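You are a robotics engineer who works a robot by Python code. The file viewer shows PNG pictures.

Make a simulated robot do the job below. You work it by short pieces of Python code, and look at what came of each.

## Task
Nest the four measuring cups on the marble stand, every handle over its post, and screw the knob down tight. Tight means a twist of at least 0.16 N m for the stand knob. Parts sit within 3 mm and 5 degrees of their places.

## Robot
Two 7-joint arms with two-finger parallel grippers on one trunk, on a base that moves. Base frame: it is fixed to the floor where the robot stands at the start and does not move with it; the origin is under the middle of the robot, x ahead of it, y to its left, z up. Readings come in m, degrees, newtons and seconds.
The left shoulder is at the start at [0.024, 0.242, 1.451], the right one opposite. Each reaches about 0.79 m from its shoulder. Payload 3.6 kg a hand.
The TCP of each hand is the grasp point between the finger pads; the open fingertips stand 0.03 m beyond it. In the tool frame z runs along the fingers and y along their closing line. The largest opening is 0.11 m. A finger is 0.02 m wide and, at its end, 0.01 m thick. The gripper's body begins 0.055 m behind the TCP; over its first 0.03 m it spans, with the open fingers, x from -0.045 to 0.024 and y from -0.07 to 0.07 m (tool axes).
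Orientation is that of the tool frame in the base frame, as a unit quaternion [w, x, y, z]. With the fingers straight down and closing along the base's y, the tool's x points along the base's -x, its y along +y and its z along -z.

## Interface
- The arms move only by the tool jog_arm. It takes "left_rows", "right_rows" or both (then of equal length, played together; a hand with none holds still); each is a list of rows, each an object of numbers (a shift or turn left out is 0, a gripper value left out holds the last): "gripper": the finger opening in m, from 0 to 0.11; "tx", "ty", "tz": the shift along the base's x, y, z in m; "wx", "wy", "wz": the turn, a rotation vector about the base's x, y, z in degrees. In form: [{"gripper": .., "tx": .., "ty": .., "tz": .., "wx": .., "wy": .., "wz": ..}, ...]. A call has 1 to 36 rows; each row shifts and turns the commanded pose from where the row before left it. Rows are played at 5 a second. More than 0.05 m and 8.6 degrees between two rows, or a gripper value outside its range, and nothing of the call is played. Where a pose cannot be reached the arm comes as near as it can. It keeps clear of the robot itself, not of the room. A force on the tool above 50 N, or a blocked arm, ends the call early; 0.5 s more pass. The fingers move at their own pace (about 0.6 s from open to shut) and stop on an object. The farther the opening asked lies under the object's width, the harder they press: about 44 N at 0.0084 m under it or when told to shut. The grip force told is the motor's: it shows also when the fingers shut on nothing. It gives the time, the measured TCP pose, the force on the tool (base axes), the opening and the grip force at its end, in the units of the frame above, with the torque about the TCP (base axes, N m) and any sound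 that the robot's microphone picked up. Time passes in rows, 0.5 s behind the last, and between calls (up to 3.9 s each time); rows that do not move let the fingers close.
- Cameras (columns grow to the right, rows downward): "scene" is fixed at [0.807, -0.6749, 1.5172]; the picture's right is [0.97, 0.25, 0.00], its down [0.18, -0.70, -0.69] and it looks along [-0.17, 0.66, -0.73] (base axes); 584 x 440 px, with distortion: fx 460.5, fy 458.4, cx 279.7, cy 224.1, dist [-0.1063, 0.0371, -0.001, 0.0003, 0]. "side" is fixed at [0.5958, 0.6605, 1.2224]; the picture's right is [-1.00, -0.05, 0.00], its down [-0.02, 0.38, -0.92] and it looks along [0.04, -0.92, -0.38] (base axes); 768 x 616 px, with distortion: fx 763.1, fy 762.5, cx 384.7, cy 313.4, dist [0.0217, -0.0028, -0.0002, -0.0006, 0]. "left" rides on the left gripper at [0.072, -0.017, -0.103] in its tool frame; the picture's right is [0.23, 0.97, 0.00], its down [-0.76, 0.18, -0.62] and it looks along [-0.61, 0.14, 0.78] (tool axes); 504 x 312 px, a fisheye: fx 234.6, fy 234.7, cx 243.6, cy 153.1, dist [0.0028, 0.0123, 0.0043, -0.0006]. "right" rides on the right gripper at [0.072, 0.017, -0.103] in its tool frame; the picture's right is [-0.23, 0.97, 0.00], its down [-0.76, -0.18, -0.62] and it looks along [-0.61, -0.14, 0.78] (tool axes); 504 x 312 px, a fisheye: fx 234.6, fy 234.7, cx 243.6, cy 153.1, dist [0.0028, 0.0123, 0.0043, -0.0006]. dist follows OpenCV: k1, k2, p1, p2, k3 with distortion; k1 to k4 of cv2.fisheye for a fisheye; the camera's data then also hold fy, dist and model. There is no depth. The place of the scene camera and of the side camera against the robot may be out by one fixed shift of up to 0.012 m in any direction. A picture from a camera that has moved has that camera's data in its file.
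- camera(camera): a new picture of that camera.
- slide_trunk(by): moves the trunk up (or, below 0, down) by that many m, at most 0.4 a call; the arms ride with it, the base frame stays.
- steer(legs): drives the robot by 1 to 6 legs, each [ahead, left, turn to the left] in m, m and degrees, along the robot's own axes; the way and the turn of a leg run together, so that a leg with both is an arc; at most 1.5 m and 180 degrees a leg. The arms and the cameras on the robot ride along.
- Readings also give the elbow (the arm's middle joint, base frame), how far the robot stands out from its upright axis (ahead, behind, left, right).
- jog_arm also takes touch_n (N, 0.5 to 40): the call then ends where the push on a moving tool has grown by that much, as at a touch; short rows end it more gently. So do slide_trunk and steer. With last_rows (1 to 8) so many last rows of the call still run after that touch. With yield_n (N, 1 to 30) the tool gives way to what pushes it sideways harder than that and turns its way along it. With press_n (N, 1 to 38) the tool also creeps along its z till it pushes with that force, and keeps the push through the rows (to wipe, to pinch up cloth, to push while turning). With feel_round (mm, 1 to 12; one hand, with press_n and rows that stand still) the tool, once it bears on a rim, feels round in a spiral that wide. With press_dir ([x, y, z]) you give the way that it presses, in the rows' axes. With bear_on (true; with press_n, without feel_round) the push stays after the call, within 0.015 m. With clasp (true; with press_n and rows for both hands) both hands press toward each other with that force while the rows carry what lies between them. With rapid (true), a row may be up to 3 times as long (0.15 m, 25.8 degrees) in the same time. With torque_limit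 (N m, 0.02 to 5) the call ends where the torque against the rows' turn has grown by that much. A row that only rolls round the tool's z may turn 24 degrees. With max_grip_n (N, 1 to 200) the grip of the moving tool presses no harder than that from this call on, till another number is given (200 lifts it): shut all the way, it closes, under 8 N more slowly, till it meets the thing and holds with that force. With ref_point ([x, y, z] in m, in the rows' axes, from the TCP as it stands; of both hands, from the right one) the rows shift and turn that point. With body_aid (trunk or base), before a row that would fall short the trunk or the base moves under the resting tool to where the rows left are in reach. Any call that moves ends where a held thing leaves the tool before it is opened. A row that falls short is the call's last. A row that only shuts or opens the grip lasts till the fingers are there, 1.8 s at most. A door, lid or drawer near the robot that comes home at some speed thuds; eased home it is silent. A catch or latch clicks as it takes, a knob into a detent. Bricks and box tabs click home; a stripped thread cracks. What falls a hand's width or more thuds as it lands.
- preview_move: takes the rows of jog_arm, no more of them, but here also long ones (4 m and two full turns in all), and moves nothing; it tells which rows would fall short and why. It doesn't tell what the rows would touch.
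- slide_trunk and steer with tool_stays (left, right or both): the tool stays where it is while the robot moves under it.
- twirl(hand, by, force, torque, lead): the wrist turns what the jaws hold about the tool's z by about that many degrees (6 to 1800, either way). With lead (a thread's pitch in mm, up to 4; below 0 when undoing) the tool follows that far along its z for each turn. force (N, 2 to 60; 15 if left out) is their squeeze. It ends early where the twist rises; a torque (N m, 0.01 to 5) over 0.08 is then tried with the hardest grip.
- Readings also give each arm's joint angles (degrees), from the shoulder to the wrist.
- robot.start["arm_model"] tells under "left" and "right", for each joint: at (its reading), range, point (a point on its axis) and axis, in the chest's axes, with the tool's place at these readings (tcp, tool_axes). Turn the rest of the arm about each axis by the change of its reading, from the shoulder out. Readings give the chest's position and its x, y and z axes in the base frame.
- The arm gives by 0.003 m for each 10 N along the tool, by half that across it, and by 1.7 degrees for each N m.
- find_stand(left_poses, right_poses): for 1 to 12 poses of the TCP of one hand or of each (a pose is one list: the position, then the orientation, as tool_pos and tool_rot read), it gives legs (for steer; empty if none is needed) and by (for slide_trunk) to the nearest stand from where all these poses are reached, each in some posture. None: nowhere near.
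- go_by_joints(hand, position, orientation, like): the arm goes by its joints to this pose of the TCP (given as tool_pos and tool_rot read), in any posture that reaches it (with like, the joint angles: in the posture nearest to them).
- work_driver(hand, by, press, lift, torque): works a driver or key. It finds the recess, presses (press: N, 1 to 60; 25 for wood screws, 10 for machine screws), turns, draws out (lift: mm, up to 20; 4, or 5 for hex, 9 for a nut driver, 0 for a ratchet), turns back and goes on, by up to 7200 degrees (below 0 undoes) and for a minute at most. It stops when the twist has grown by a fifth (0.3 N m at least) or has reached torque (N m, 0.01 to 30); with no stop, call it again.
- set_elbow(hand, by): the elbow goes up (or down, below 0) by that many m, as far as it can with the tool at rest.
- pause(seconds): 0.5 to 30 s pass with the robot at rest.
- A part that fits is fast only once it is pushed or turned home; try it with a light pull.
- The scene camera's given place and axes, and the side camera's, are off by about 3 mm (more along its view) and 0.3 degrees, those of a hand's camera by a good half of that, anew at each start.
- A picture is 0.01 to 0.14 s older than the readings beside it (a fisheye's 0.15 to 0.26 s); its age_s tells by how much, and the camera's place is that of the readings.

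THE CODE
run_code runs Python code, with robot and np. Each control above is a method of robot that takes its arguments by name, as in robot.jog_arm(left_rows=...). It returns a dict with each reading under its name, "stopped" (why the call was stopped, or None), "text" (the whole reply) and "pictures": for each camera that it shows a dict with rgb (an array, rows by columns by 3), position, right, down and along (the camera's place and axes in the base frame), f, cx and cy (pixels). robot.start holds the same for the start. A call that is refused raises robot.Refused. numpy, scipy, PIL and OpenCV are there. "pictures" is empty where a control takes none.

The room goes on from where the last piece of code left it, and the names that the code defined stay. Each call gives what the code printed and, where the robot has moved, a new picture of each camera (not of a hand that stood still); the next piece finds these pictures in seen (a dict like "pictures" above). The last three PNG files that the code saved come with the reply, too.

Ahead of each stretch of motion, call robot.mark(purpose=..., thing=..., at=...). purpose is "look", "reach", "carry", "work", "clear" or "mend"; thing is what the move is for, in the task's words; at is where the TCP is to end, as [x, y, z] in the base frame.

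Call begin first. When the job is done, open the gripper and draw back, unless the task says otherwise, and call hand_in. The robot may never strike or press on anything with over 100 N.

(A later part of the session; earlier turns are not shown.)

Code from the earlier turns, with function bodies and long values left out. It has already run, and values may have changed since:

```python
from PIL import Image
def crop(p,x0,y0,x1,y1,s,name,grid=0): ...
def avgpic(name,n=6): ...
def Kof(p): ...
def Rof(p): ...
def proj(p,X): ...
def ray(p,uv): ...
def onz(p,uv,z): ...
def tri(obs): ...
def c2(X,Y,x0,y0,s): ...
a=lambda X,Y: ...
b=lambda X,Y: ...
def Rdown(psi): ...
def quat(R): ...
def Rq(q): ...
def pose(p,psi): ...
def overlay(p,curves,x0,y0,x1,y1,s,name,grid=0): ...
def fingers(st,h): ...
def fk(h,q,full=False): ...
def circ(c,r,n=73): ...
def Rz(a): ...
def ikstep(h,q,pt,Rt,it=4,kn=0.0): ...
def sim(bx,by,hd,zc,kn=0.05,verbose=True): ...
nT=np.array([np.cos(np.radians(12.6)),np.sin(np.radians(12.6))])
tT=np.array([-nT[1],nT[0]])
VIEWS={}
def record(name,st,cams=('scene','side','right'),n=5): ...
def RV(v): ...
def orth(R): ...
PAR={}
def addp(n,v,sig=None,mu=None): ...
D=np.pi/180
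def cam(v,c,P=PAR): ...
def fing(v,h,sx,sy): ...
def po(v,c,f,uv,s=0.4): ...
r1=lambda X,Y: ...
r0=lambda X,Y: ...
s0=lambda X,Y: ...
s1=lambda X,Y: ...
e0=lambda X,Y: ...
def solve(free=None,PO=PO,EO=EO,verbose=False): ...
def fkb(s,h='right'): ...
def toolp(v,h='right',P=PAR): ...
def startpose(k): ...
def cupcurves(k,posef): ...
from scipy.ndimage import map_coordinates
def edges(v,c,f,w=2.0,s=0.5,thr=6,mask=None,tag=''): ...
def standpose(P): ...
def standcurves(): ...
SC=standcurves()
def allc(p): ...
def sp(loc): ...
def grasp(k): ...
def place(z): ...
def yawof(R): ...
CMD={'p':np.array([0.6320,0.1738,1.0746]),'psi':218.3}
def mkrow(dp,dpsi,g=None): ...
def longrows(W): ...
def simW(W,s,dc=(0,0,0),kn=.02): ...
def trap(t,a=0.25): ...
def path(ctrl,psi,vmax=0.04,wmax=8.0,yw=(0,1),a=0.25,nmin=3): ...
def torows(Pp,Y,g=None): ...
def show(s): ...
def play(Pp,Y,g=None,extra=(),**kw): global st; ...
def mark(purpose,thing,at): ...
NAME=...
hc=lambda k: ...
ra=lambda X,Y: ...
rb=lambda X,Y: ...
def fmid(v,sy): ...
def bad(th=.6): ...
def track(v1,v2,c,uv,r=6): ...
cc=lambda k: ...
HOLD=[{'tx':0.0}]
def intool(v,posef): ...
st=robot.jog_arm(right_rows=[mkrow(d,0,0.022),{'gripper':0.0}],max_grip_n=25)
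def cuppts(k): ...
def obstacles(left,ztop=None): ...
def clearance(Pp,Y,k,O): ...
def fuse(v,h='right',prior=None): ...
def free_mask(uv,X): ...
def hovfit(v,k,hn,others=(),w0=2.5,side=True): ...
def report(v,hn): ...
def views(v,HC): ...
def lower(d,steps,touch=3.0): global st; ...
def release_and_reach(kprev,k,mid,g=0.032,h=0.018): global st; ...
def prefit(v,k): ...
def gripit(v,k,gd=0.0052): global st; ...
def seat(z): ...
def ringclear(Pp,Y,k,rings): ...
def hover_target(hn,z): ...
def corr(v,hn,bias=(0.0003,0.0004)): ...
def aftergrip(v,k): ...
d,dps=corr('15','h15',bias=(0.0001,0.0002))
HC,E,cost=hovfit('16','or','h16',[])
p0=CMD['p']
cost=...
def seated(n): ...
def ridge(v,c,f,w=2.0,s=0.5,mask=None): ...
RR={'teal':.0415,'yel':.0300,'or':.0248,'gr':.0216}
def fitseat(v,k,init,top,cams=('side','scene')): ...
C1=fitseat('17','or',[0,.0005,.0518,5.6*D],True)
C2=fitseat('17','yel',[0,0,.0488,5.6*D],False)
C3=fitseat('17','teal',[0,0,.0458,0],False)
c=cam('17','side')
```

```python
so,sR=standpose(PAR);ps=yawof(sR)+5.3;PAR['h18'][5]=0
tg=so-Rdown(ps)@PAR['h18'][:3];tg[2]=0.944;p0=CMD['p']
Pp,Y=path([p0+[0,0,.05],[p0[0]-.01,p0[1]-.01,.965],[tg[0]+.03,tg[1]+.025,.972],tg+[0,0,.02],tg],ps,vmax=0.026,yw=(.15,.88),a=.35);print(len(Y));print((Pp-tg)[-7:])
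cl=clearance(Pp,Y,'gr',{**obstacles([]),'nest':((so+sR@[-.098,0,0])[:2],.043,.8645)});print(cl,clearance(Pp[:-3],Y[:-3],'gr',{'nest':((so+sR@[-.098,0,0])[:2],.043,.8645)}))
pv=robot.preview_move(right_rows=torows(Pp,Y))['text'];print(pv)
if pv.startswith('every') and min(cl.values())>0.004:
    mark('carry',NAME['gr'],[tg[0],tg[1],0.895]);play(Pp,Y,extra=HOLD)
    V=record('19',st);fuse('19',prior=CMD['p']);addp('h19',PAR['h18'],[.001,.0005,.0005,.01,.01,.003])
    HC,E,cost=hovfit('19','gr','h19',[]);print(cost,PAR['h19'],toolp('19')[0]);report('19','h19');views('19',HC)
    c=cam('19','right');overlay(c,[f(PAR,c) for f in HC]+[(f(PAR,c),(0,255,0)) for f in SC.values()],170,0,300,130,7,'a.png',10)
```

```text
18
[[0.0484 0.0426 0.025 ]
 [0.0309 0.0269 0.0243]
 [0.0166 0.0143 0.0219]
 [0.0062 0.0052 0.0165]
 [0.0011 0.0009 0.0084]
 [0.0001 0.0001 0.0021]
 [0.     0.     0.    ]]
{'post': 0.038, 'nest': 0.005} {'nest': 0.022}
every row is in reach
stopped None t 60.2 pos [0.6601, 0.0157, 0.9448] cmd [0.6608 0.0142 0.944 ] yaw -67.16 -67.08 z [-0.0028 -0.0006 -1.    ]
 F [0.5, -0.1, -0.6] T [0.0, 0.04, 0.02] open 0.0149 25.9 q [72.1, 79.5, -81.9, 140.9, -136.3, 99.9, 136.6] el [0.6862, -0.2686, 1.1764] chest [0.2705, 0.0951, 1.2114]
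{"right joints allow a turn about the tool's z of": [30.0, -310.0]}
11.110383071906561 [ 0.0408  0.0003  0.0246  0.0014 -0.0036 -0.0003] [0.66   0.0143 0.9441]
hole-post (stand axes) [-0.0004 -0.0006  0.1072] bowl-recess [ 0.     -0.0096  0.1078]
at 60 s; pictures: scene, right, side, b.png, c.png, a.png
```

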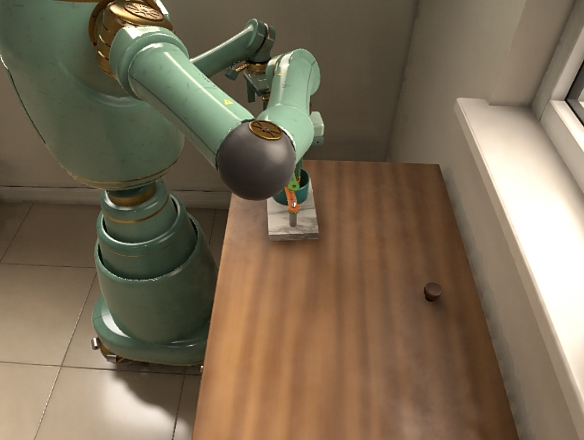

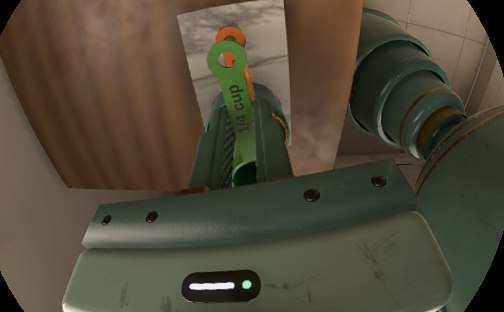

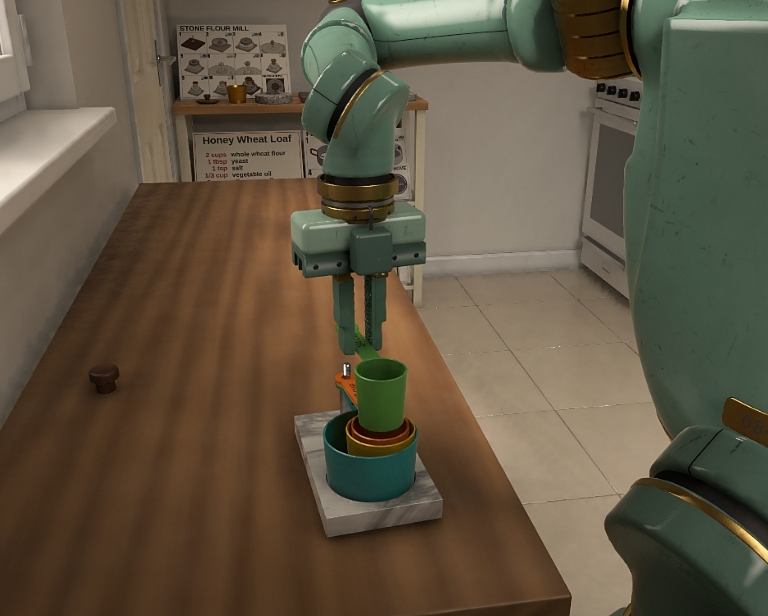

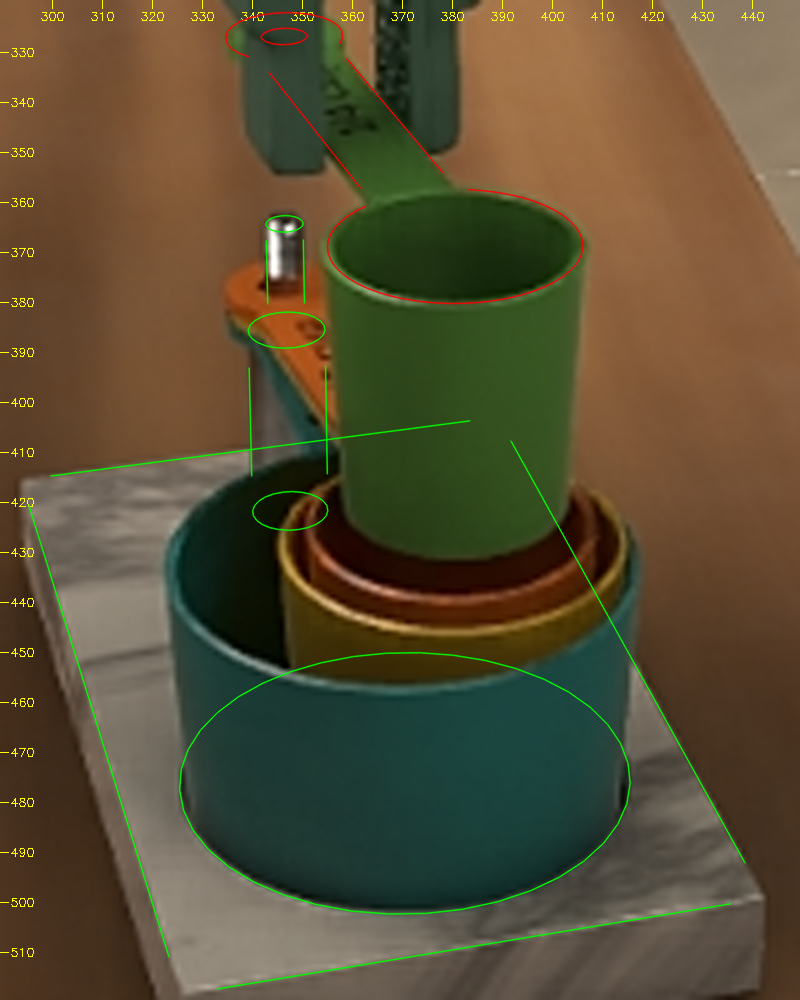

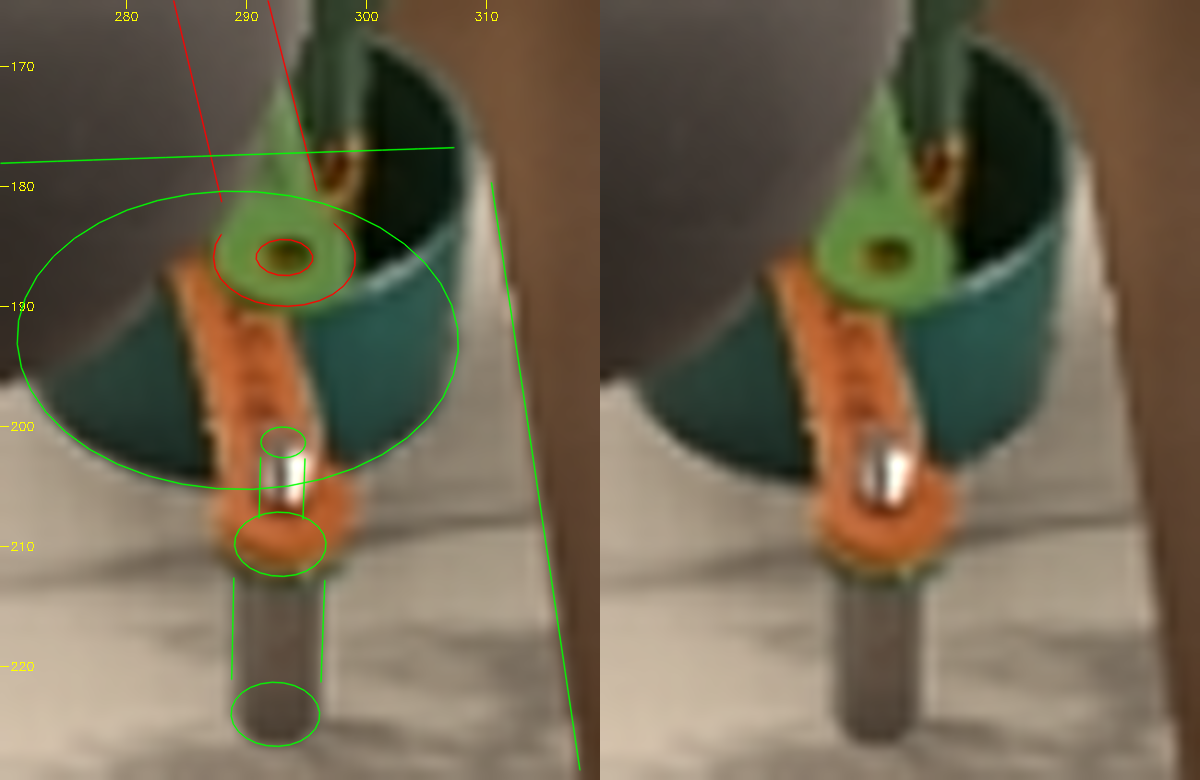

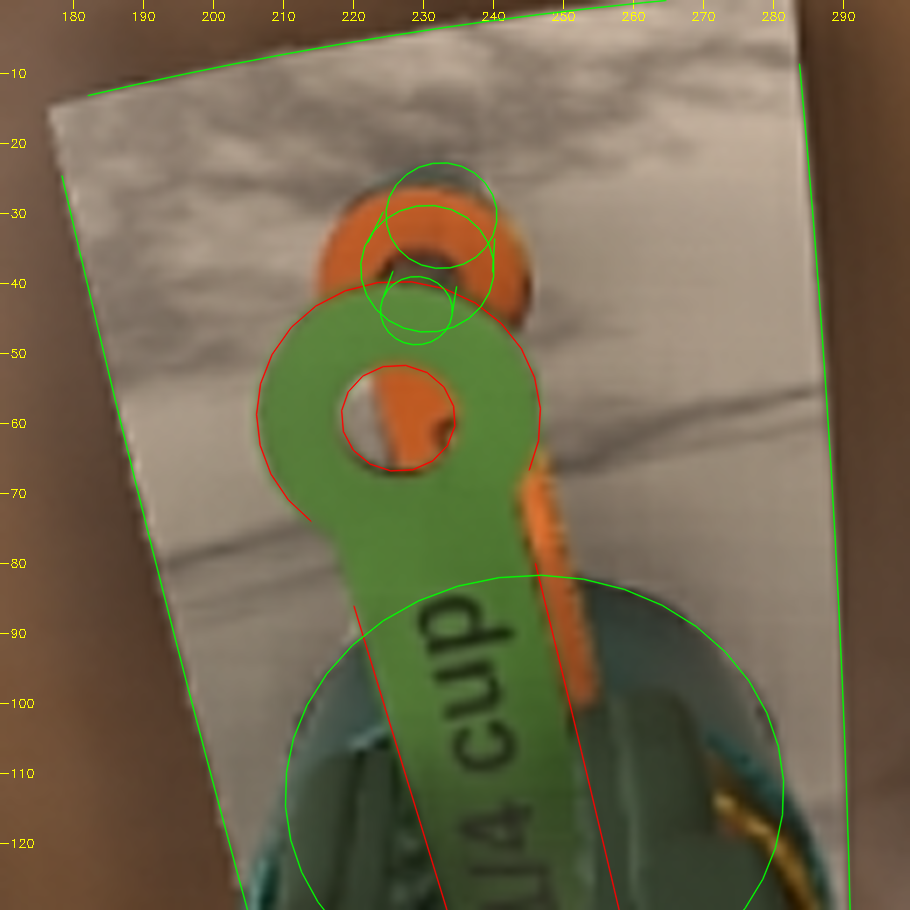

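```python
CMD['p']=toolp('19')[0].copy();CMD['psi']=yawof(toolp('19')[1])
d=sR@np.array([0,0.0003,0])
mark('carry',NAME['gr'],CMD['p']+d+[0,0,-.0488])
lower([d[0],d[1],-0.0488],[3,4.8,4.8,4.8,4.8,4.8,4.5,4,3.5,3.5,3,2.2,1.1])
V=record('20',st);fuse('20',prior=CMD['p']);addp('h20',PAR['h19'],[.001,.0005,.0005,.01,.01,.003])
HC,E,cost=hovfit('20','gr','h20',[]);print(cost,PAR['h20'],toolp('20')[0]);report('20','h20');views('20',HC)
```

```text
stopped None t 63.3 pos [0.6601, 0.0165, 0.8943] cmd [0.6603 0.0144 0.8953] yaw -67.0 -67.15 z [ 0.0028  0.0006 -1.    ]
 F [0.0, 0.2, -0.6] T [0.02, 0.02, -0.04] open 0.0149 25.4 q [69.0, 77.1, -89.3, 137.3, -141.9, 91.6, 141.3] el [0.6912, -0.2609, 1.162] chest [0.2706, 0.0952, 1.2111]
{"right joints allow a turn about the tool's z of": [30.0, -320.0]}
12.520160788552495 [ 0.0407  0.0004  0.0243  0.0031 -0.0044 -0.0019] [0.6597 0.0143 0.8955]
hole-post (stand axes) [-0.0005 -0.0008  0.0589] bowl-recess [-0.0001 -0.01    0.0593]
at 63 s; pictures: scene, right, side, a.png, b.png, c.png
```

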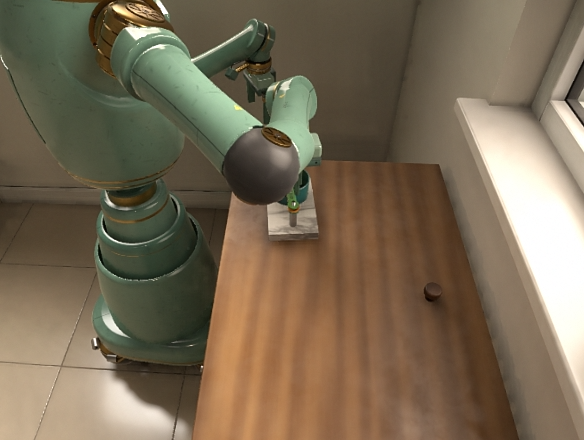

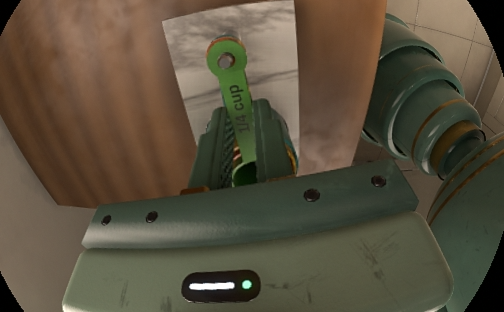

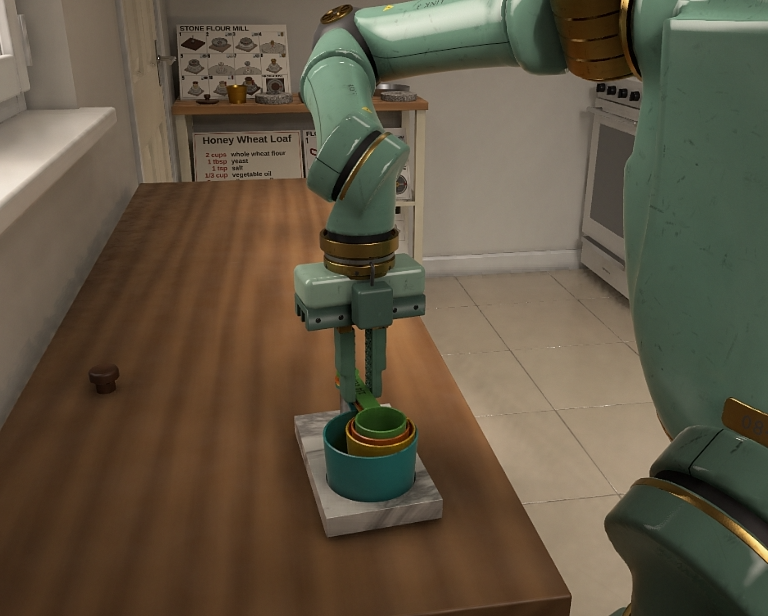

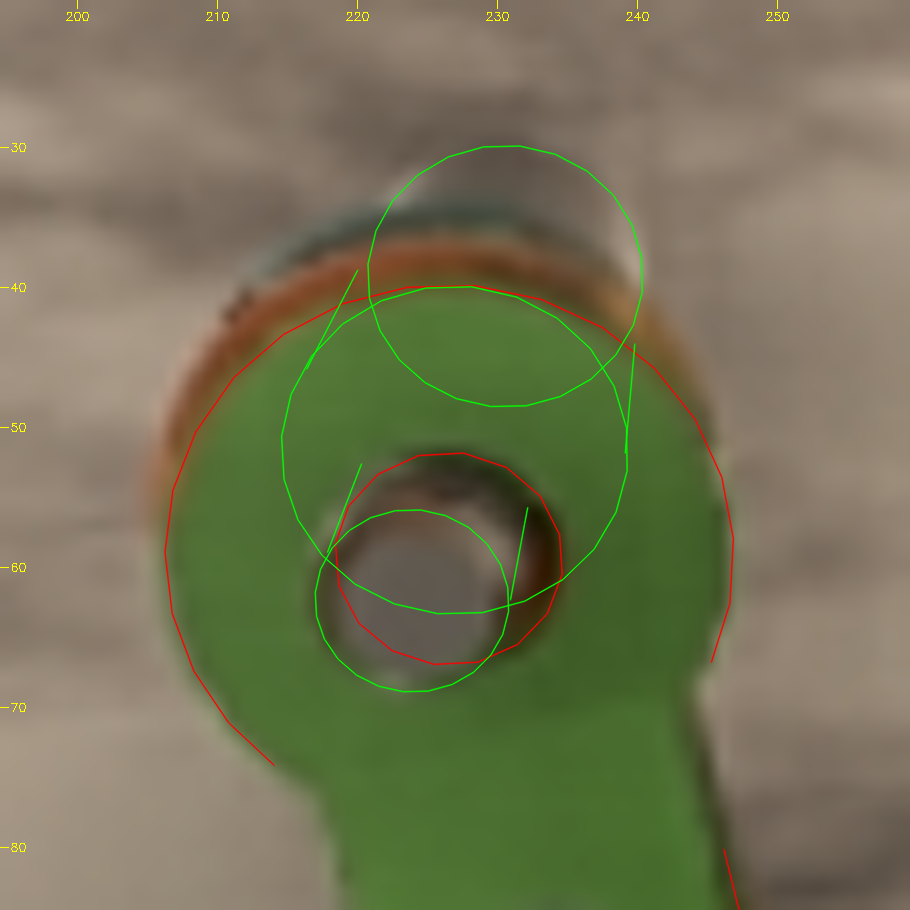

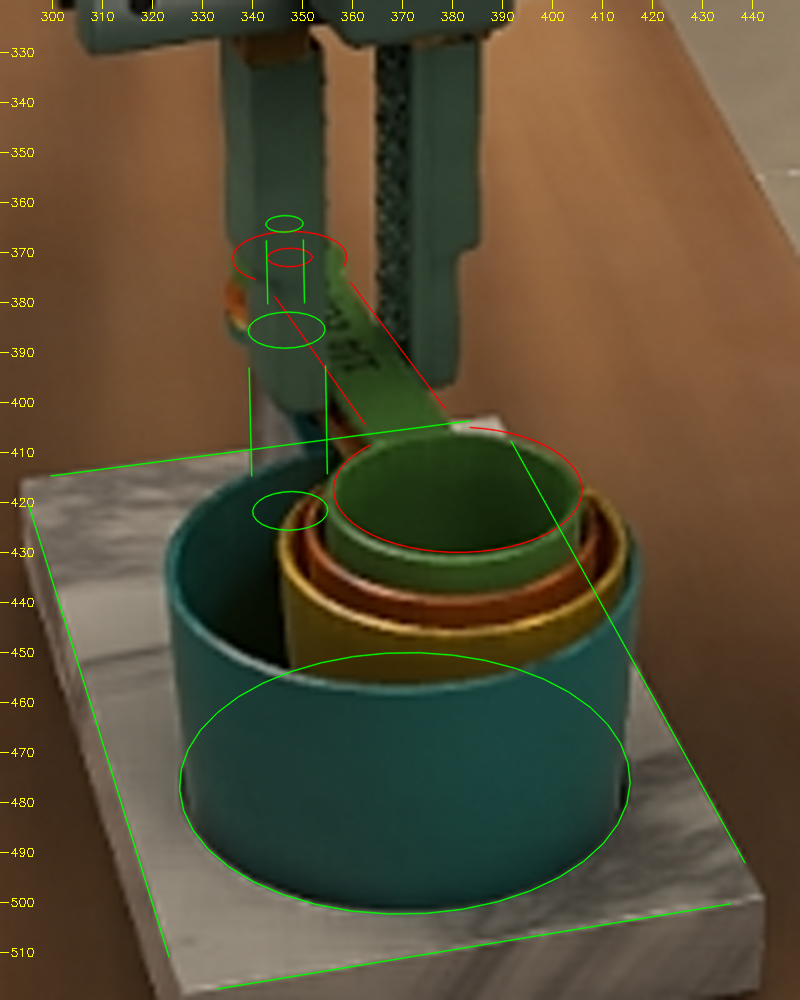

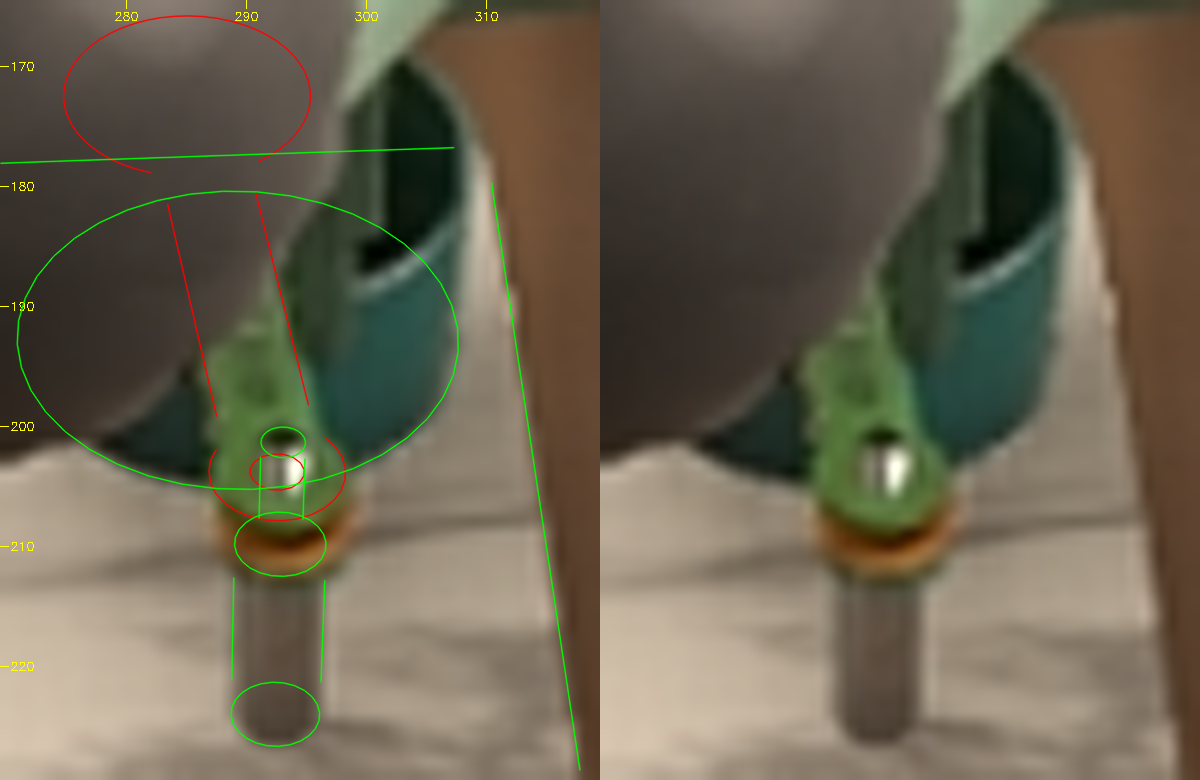

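```python
CMD['p']=np.array([0.6599,0.0143,0.8952]);CMD['psi']=-67.1
mark('clear',NAME['gr'],CMD['p'])
st=robot.jog_arm(right_rows=[{'gripper':0.034}]);show(st)
tg=so+sR@np.array([-0.039,0.0002,0]);tg[2]=0.8828
mark('mend','handles of the four measuring cups',tg)
Pp,Y=path([tg],yawof(sR),vmax=0.006,a=.4);print(len(Y))
play(Pp,Y,0.034,extra=HOLD)
V=record('21',st);fuse('21',prior=CMD['p'])
def standfit(v):
    for w in(2.5,1.2):
        E=[edges(v,'right',SC[n],w=w,s=.5,tag=n,mask=lambda uv,X:free_mask(uv,X)&(uv[:,1]<90)) for n in('s+','s-','a')]
        SG,cost=solve(['n'+v+'right'],PO=[],EO=E)
    tp,tR=toolp(v);print('cost',cost,'tool in stand',sR.T@(tp-so),yawof(tR)-yawof(sR))
standfit('21')
TC=cupcurves('gr',seat(0.0548))
c=cam('21','right');overlay(c,[f(PAR,c) for f in TC]+[(f(PAR,c),(0,255,0)) for f in SC.values()],150,0,330,190,5,'a.png',10)
crop(V['side'],300,340,440,510,6,'b.png',10)
```

```text
stopped None t 64.0 pos [0.6613, 0.016, 0.895] cmd [0.6599 0.0143 0.8952] yaw -67.25 -67.1 z [ 0.0039  0.0022 -1.    ]
 F [0.8, 0.4, 0.1] T [-0.02, -0.01, 0.0] open 0.034 0.0 q [69.1, 77.1, -89.2, 137.3, -141.8, 91.7, 141.2] el [0.6912, -0.2609, 1.162] chest [0.2706, 0.0952, 1.2111]
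{'left_mean force': [-0.19, 0.05, -0.19], 'right_mean force': [-0.23, -0.26, 0.06], "right joints allow a turn about the tool's z of": [30.0, -320.0]}
5
stopped None t 65.2 pos [0.6665, 0.0149, 0.8841] cmd [0.6646 0.0137 0.8828] yaw -72.34 -72.38 z [-0.0016  0.0012 -1.    ]
 F [1.2, -0.3, 0.6] T [-0.03, -0.02, -0.02] open 0.034 0.0 q [67.1, 76.4, -89.1, 135.0, -142.2, 89.8, 146.1] el [0.6864, -0.2595, 1.1563] chest [0.2706, 0.0952, 1.2111]
{"right joints allow a turn about the tool's z of": [30.0, -330.0]}
cost 2.06091840532996 tool in stand [-0.0388  0.001   0.0715] 0.049041142669480564
at 65 s; pictures: scene, right, side, a.png, b.png
```

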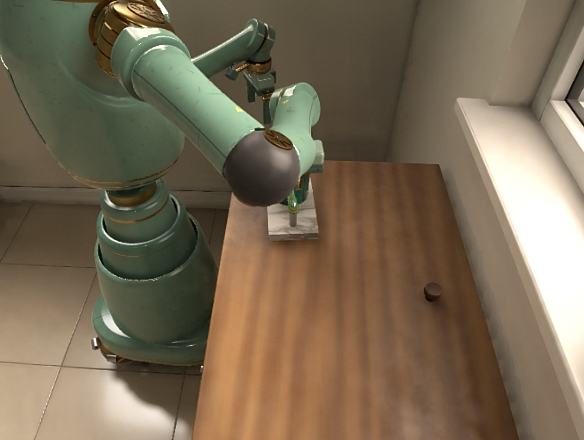

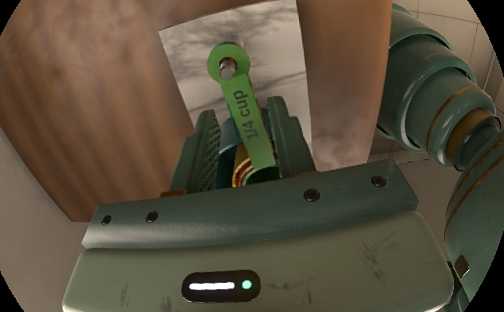

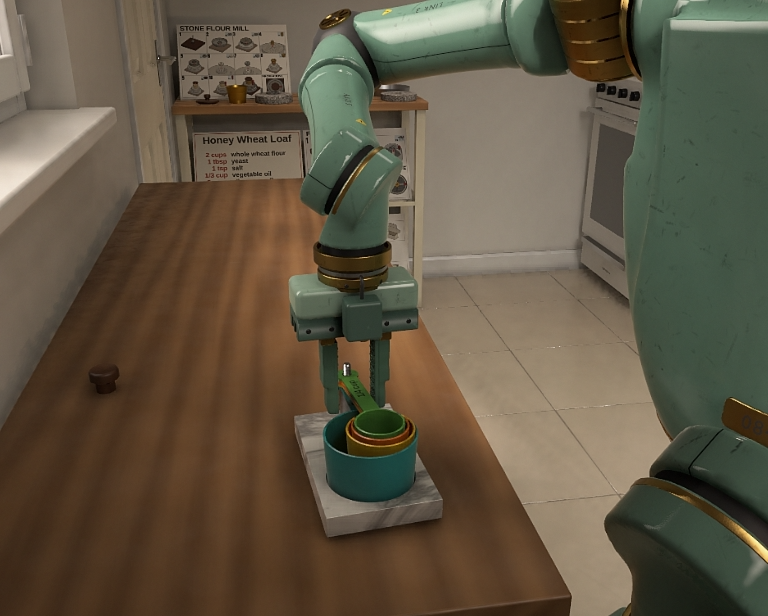

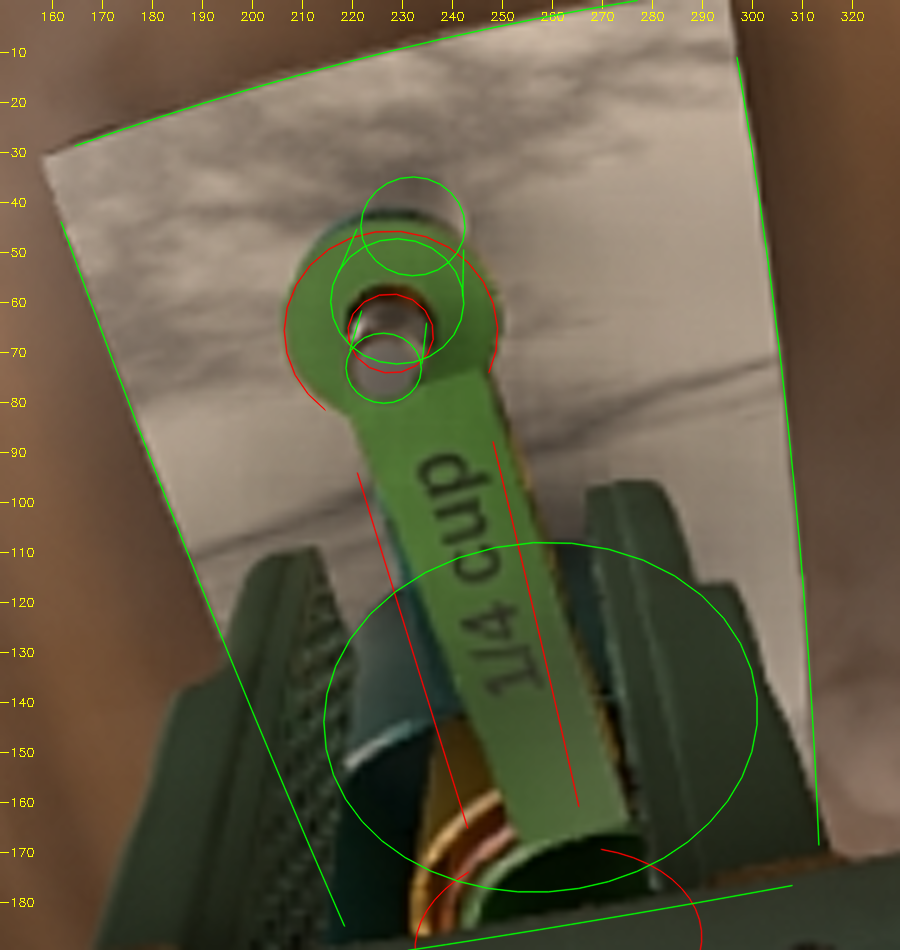

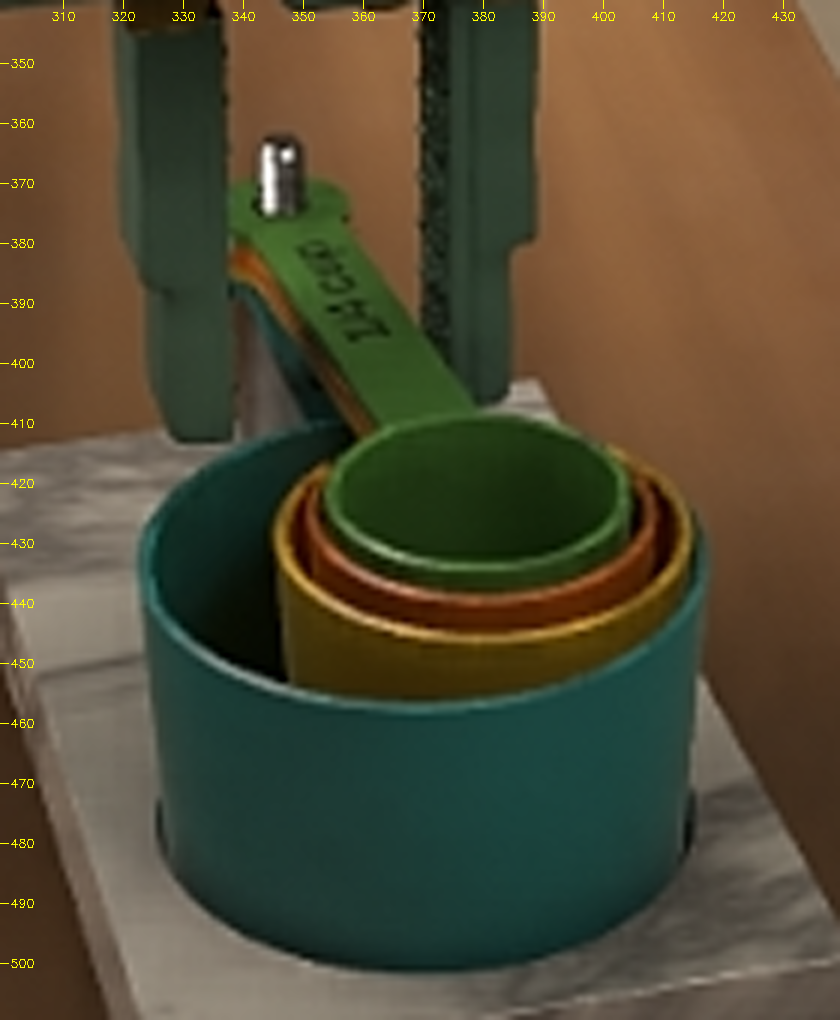

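```python
CMD['p']=toolp('21')[0].copy();d=sR@np.array([0,-0.0007,-0.0005])
mark('mend','handles of the four measuring cups',CMD['p']+d)
st=robot.jog_arm(right_rows=[mkrow(d,0,0.027),{'gripper':0.0},{'tx':0.0}],max_grip_n=6);CMD['p']+=d;show(st)
V=record('22',st);fuse('22',prior=CMD['p']);standfit('22')
c=cam('22','right');overlay(c,[f(PAR,c) for f in TC],150,0,330,190,5,'a.png',10)
NOM=cupcurves('gr',seat(0.0548))[:1]+cupcurves('or',seat(0.0518))[:1]+cupcurves('yel',seat(0.0488))[:1]+cupcurves('teal',seat(0.0458))[:1]
c=cam('22','side');overlay(c,[f(PAR,c) for f in NOM],300,340,440,510,6,'b.png',10)
```

```text
stopped None t 67.0 pos [0.665, 0.0142, 0.8822] cmd [0.6647 0.0135 0.8832] yaw -72.43 -72.38 z [-0.0016  0.0012 -1.    ]
 F [1.7, 0.2, 2.8] T [0.01, -0.06, -0.05] open 0.0159 4.0 q [66.9, 76.6, -89.1, 135.2, -142.3, 89.7, 146.3] el [0.6861, -0.2576, 1.1582] chest [0.2706, 0.0952, 1.2111]
{'left_mean force': [0.4, -0.06, -0.02], 'right_mean force': [1.67, -0.57, 1.6], "right joints allow a turn about the tool's z of": [30.0, -330.0]}
cost 2.343437891000223 tool in stand [-0.0383 -0.0002  0.0709] -0.10574753216998545
at 67 s; pictures: scene, right, side, a.png, b.png
```

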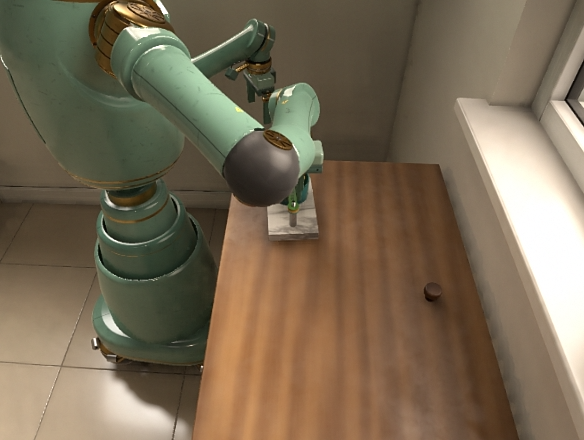

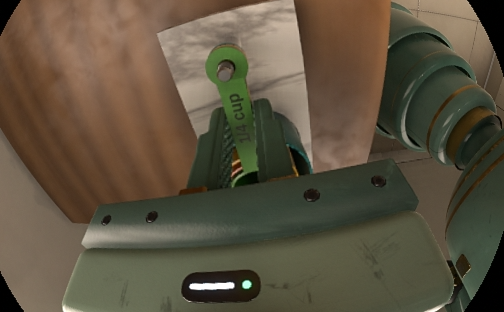

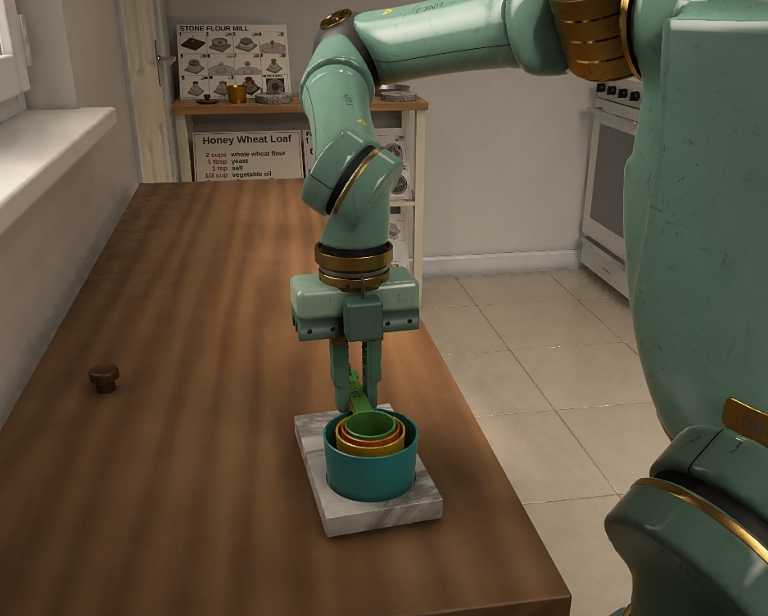

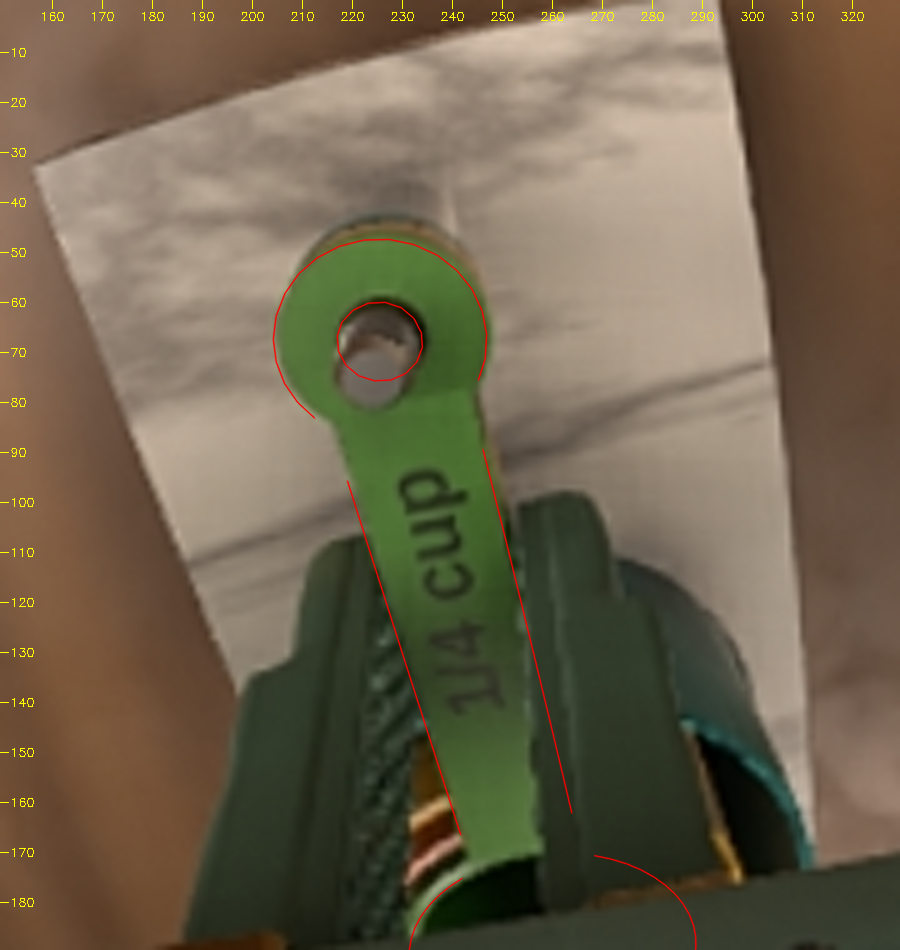

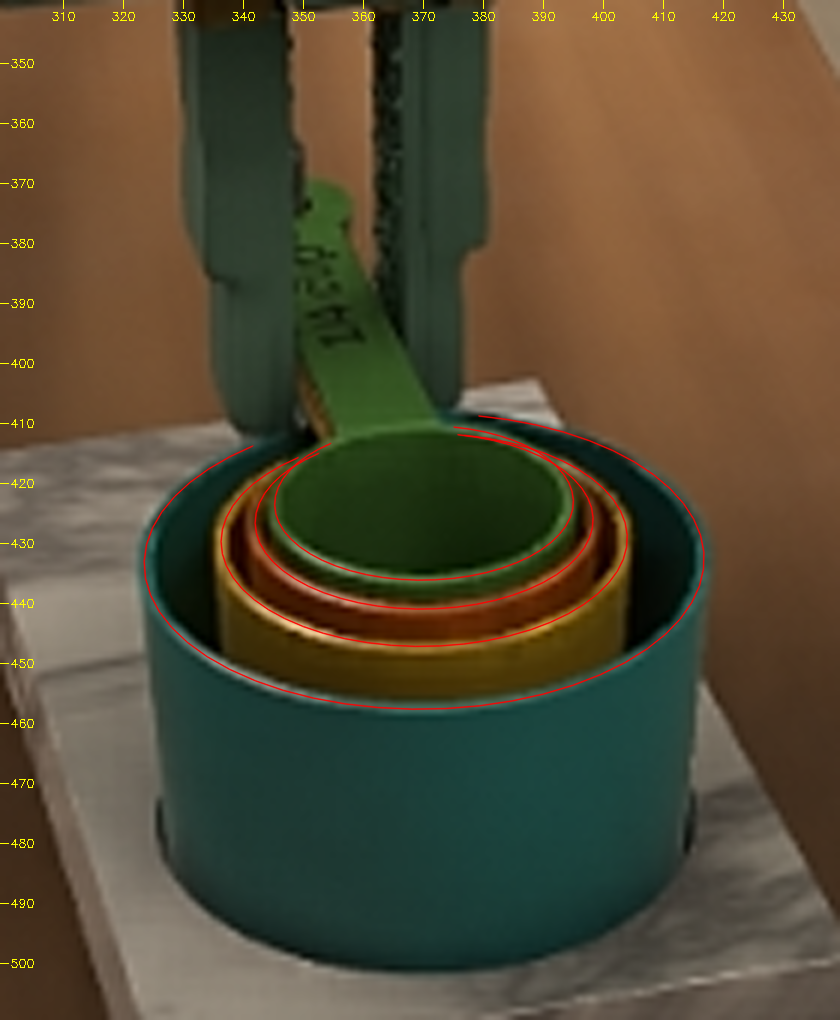

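```python
def bright(p,g): 
    q=dict(p);q['rgb']=np.clip(p['rgb'].astype(float)*g,0,255).astype(np.uint8);return q
K0=tri([(cam('0','scene'),a(1141,695)),(cam('0','side'),b(102,328))]);print(K0)
addp('knob',[K0[0][0],K0[0][1],0.7915],[.005,.005,.001]);addp('kdim',[0.011,0.013,0.0165,0.025],.003)
def knobcurves(posef):
    def mk(kind):
        def f(P,c):
            o,R=posef(P);r1,h1,r2,h2=P['kdim'];cl=R.T@(c['position']-o);u=np.array([-cl[1],cl[0],0]);u/=np.linalg.norm(u)
            if kind=='b':X=circ([0,0,0],r1,33)
            elif kind=='m':X=circ([0,0,h1],r2,41)
            elif kind=='t':X=circ([0,0,h2],r2,41)
            elif kind[0]=='s':X=np.outer(np.linspace(0,.5,4),[0,0,h1])+u*r1*(1 if kind[1]=='+' else -1)
            elif kind[0]=='h':X=np.outer(h1+np.linspace(.1,.9,5)*(h2-h1),[0,0,1])+u*r2*(1 if kind[1]=='+' else -1)
            f.near=(X[:,:2]@cl[:2])/np.linalg.norm(cl[:2])/np.maximum(np.linalg.norm(X[:,:2],axis=1),1e-9)
            return X@R.T+o
        f.kind=kind;return f
    return {x:mk(x) for x in('b','m','t','s+','s-','h+','h-')}
KC=knobcurves(lambda P:(P['knob'],np.eye(3)))
def kshow(L,KC=KC,ctr=None,name='a.png'):
    T=[];B=[]
    for v,cn,g,hw in L:
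        c=bright(cam(v,cn),g);u,w=np.round(proj(c,PAR['knob']+[0,0,.013] if ctr is None else ctr)[0]).astype(int)
        T.append(overlay(c,[f(PAR,c) for f in KC.values()],u-hw,w-hw,u+hw,w+hw,192//hw,name));B.append(crop(c,u-hw,w-hw,u+hw,w+hw,192//hw,name))
    Image.fromarray(np.vstack([np.hstack(T),np.hstack(B)])).save(name)
KL=[('22','side',2.2,24),('22','scene',1.6,16),('13','right',2.5,24),('14','right',2.5,24)]
kshow(KL)
```

```text
(array([ 0.9694, -0.123 ,  0.8162]), [array([ 0.19, -0.03]), array([0.28, 0.03])])
at 67 s; pictures: a.png
```

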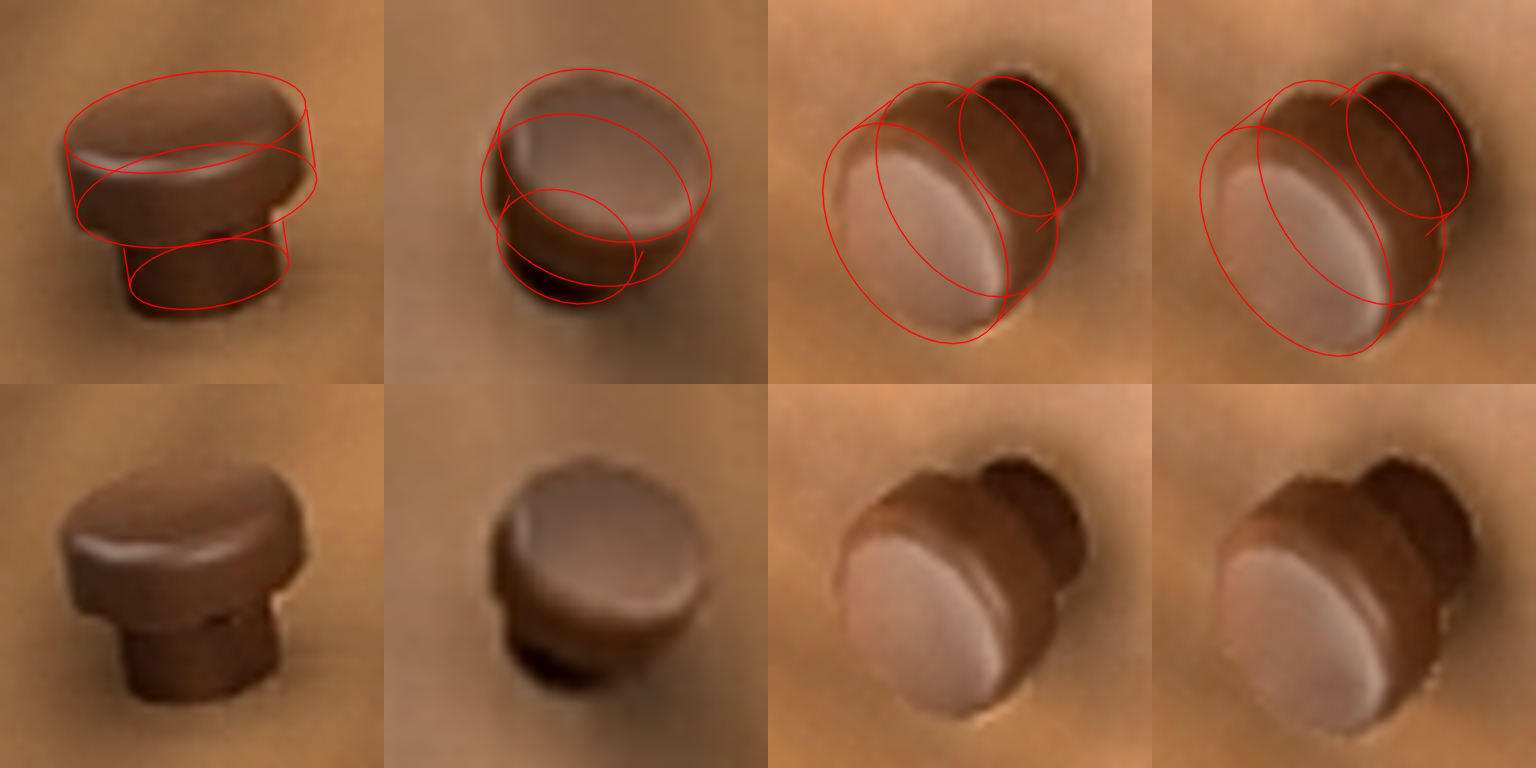

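```python
PAR['knob']=np.array([0.9700,-0.1228,0.7905]);PAR['kdim']=np.array([0.011,0.014,0.016,0.0235])
cs,cd=cam('22','scene'),cam('22','side')
def wristc(v):
    s=VIEWS[v]['st'];A=orth(np.array(s['chest axes']).T);p,R,P,Ax=fk('right',s['right_joint angles'],True)
    off=toolp(v)[0]-(A@p+s['chest position']);return P@A.T+s['chest position']+off,Ax@A.T
def ring(c,ax,r):
    ax=ax/np.linalg.norm(ax);u=np.cross(ax,[.3,.5,.8]);u/=np.linalg.norm(u);w=np.cross(ax,u);t=np.linspace(0,2*np.pi,60)
    return c+r*(np.outer(np.cos(t),u)+np.outer(np.sin(t),w))
T=[]
for v,cn,hw in[('18','side',100),('14','side',100),('22','side',100),('4','side',50),('4','scene',50),('14','scene',50)]:
    c=cam(v,cn);P,Ax=wristc(v);W_=P[5];u,w=np.round(proj(c,W_)[0]).astype(int)
    L=[ring(W_,c['position']-W_,.05),(np.array([W_-.06*Ax[5],W_+.06*Ax[5]]),(0,0,255)),(np.array([W_,toolp(v)[0]]),(255,255,0)),(np.array([W_,P[3]]),(255,0,255))]
    T.append(overlay(c,L,u-hw,w-hw,u+hw,w+hw,250/hw,'a.png'))
Image.fromarray(np.vstack([np.hstack(T[:3]),np.hstack(T[3:])])).save('a.png')
def line(n,z): return np.array([np.r_[n*nT+t*tT,z] for t in np.linspace(-1.0,0.0,30)])
L=[line(0.981,1.027),(line(0.981,1.0),(0,255,0)),(line(1.018,.7905),(0,0,255))]
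overlay(cs,L,430,80,584,440,3,'b.png',20);overlay(cd,L,0,90,160,450,3,'c.png',20)
```

```text
at 67 s; pictures: a.png, b.png, c.png
```

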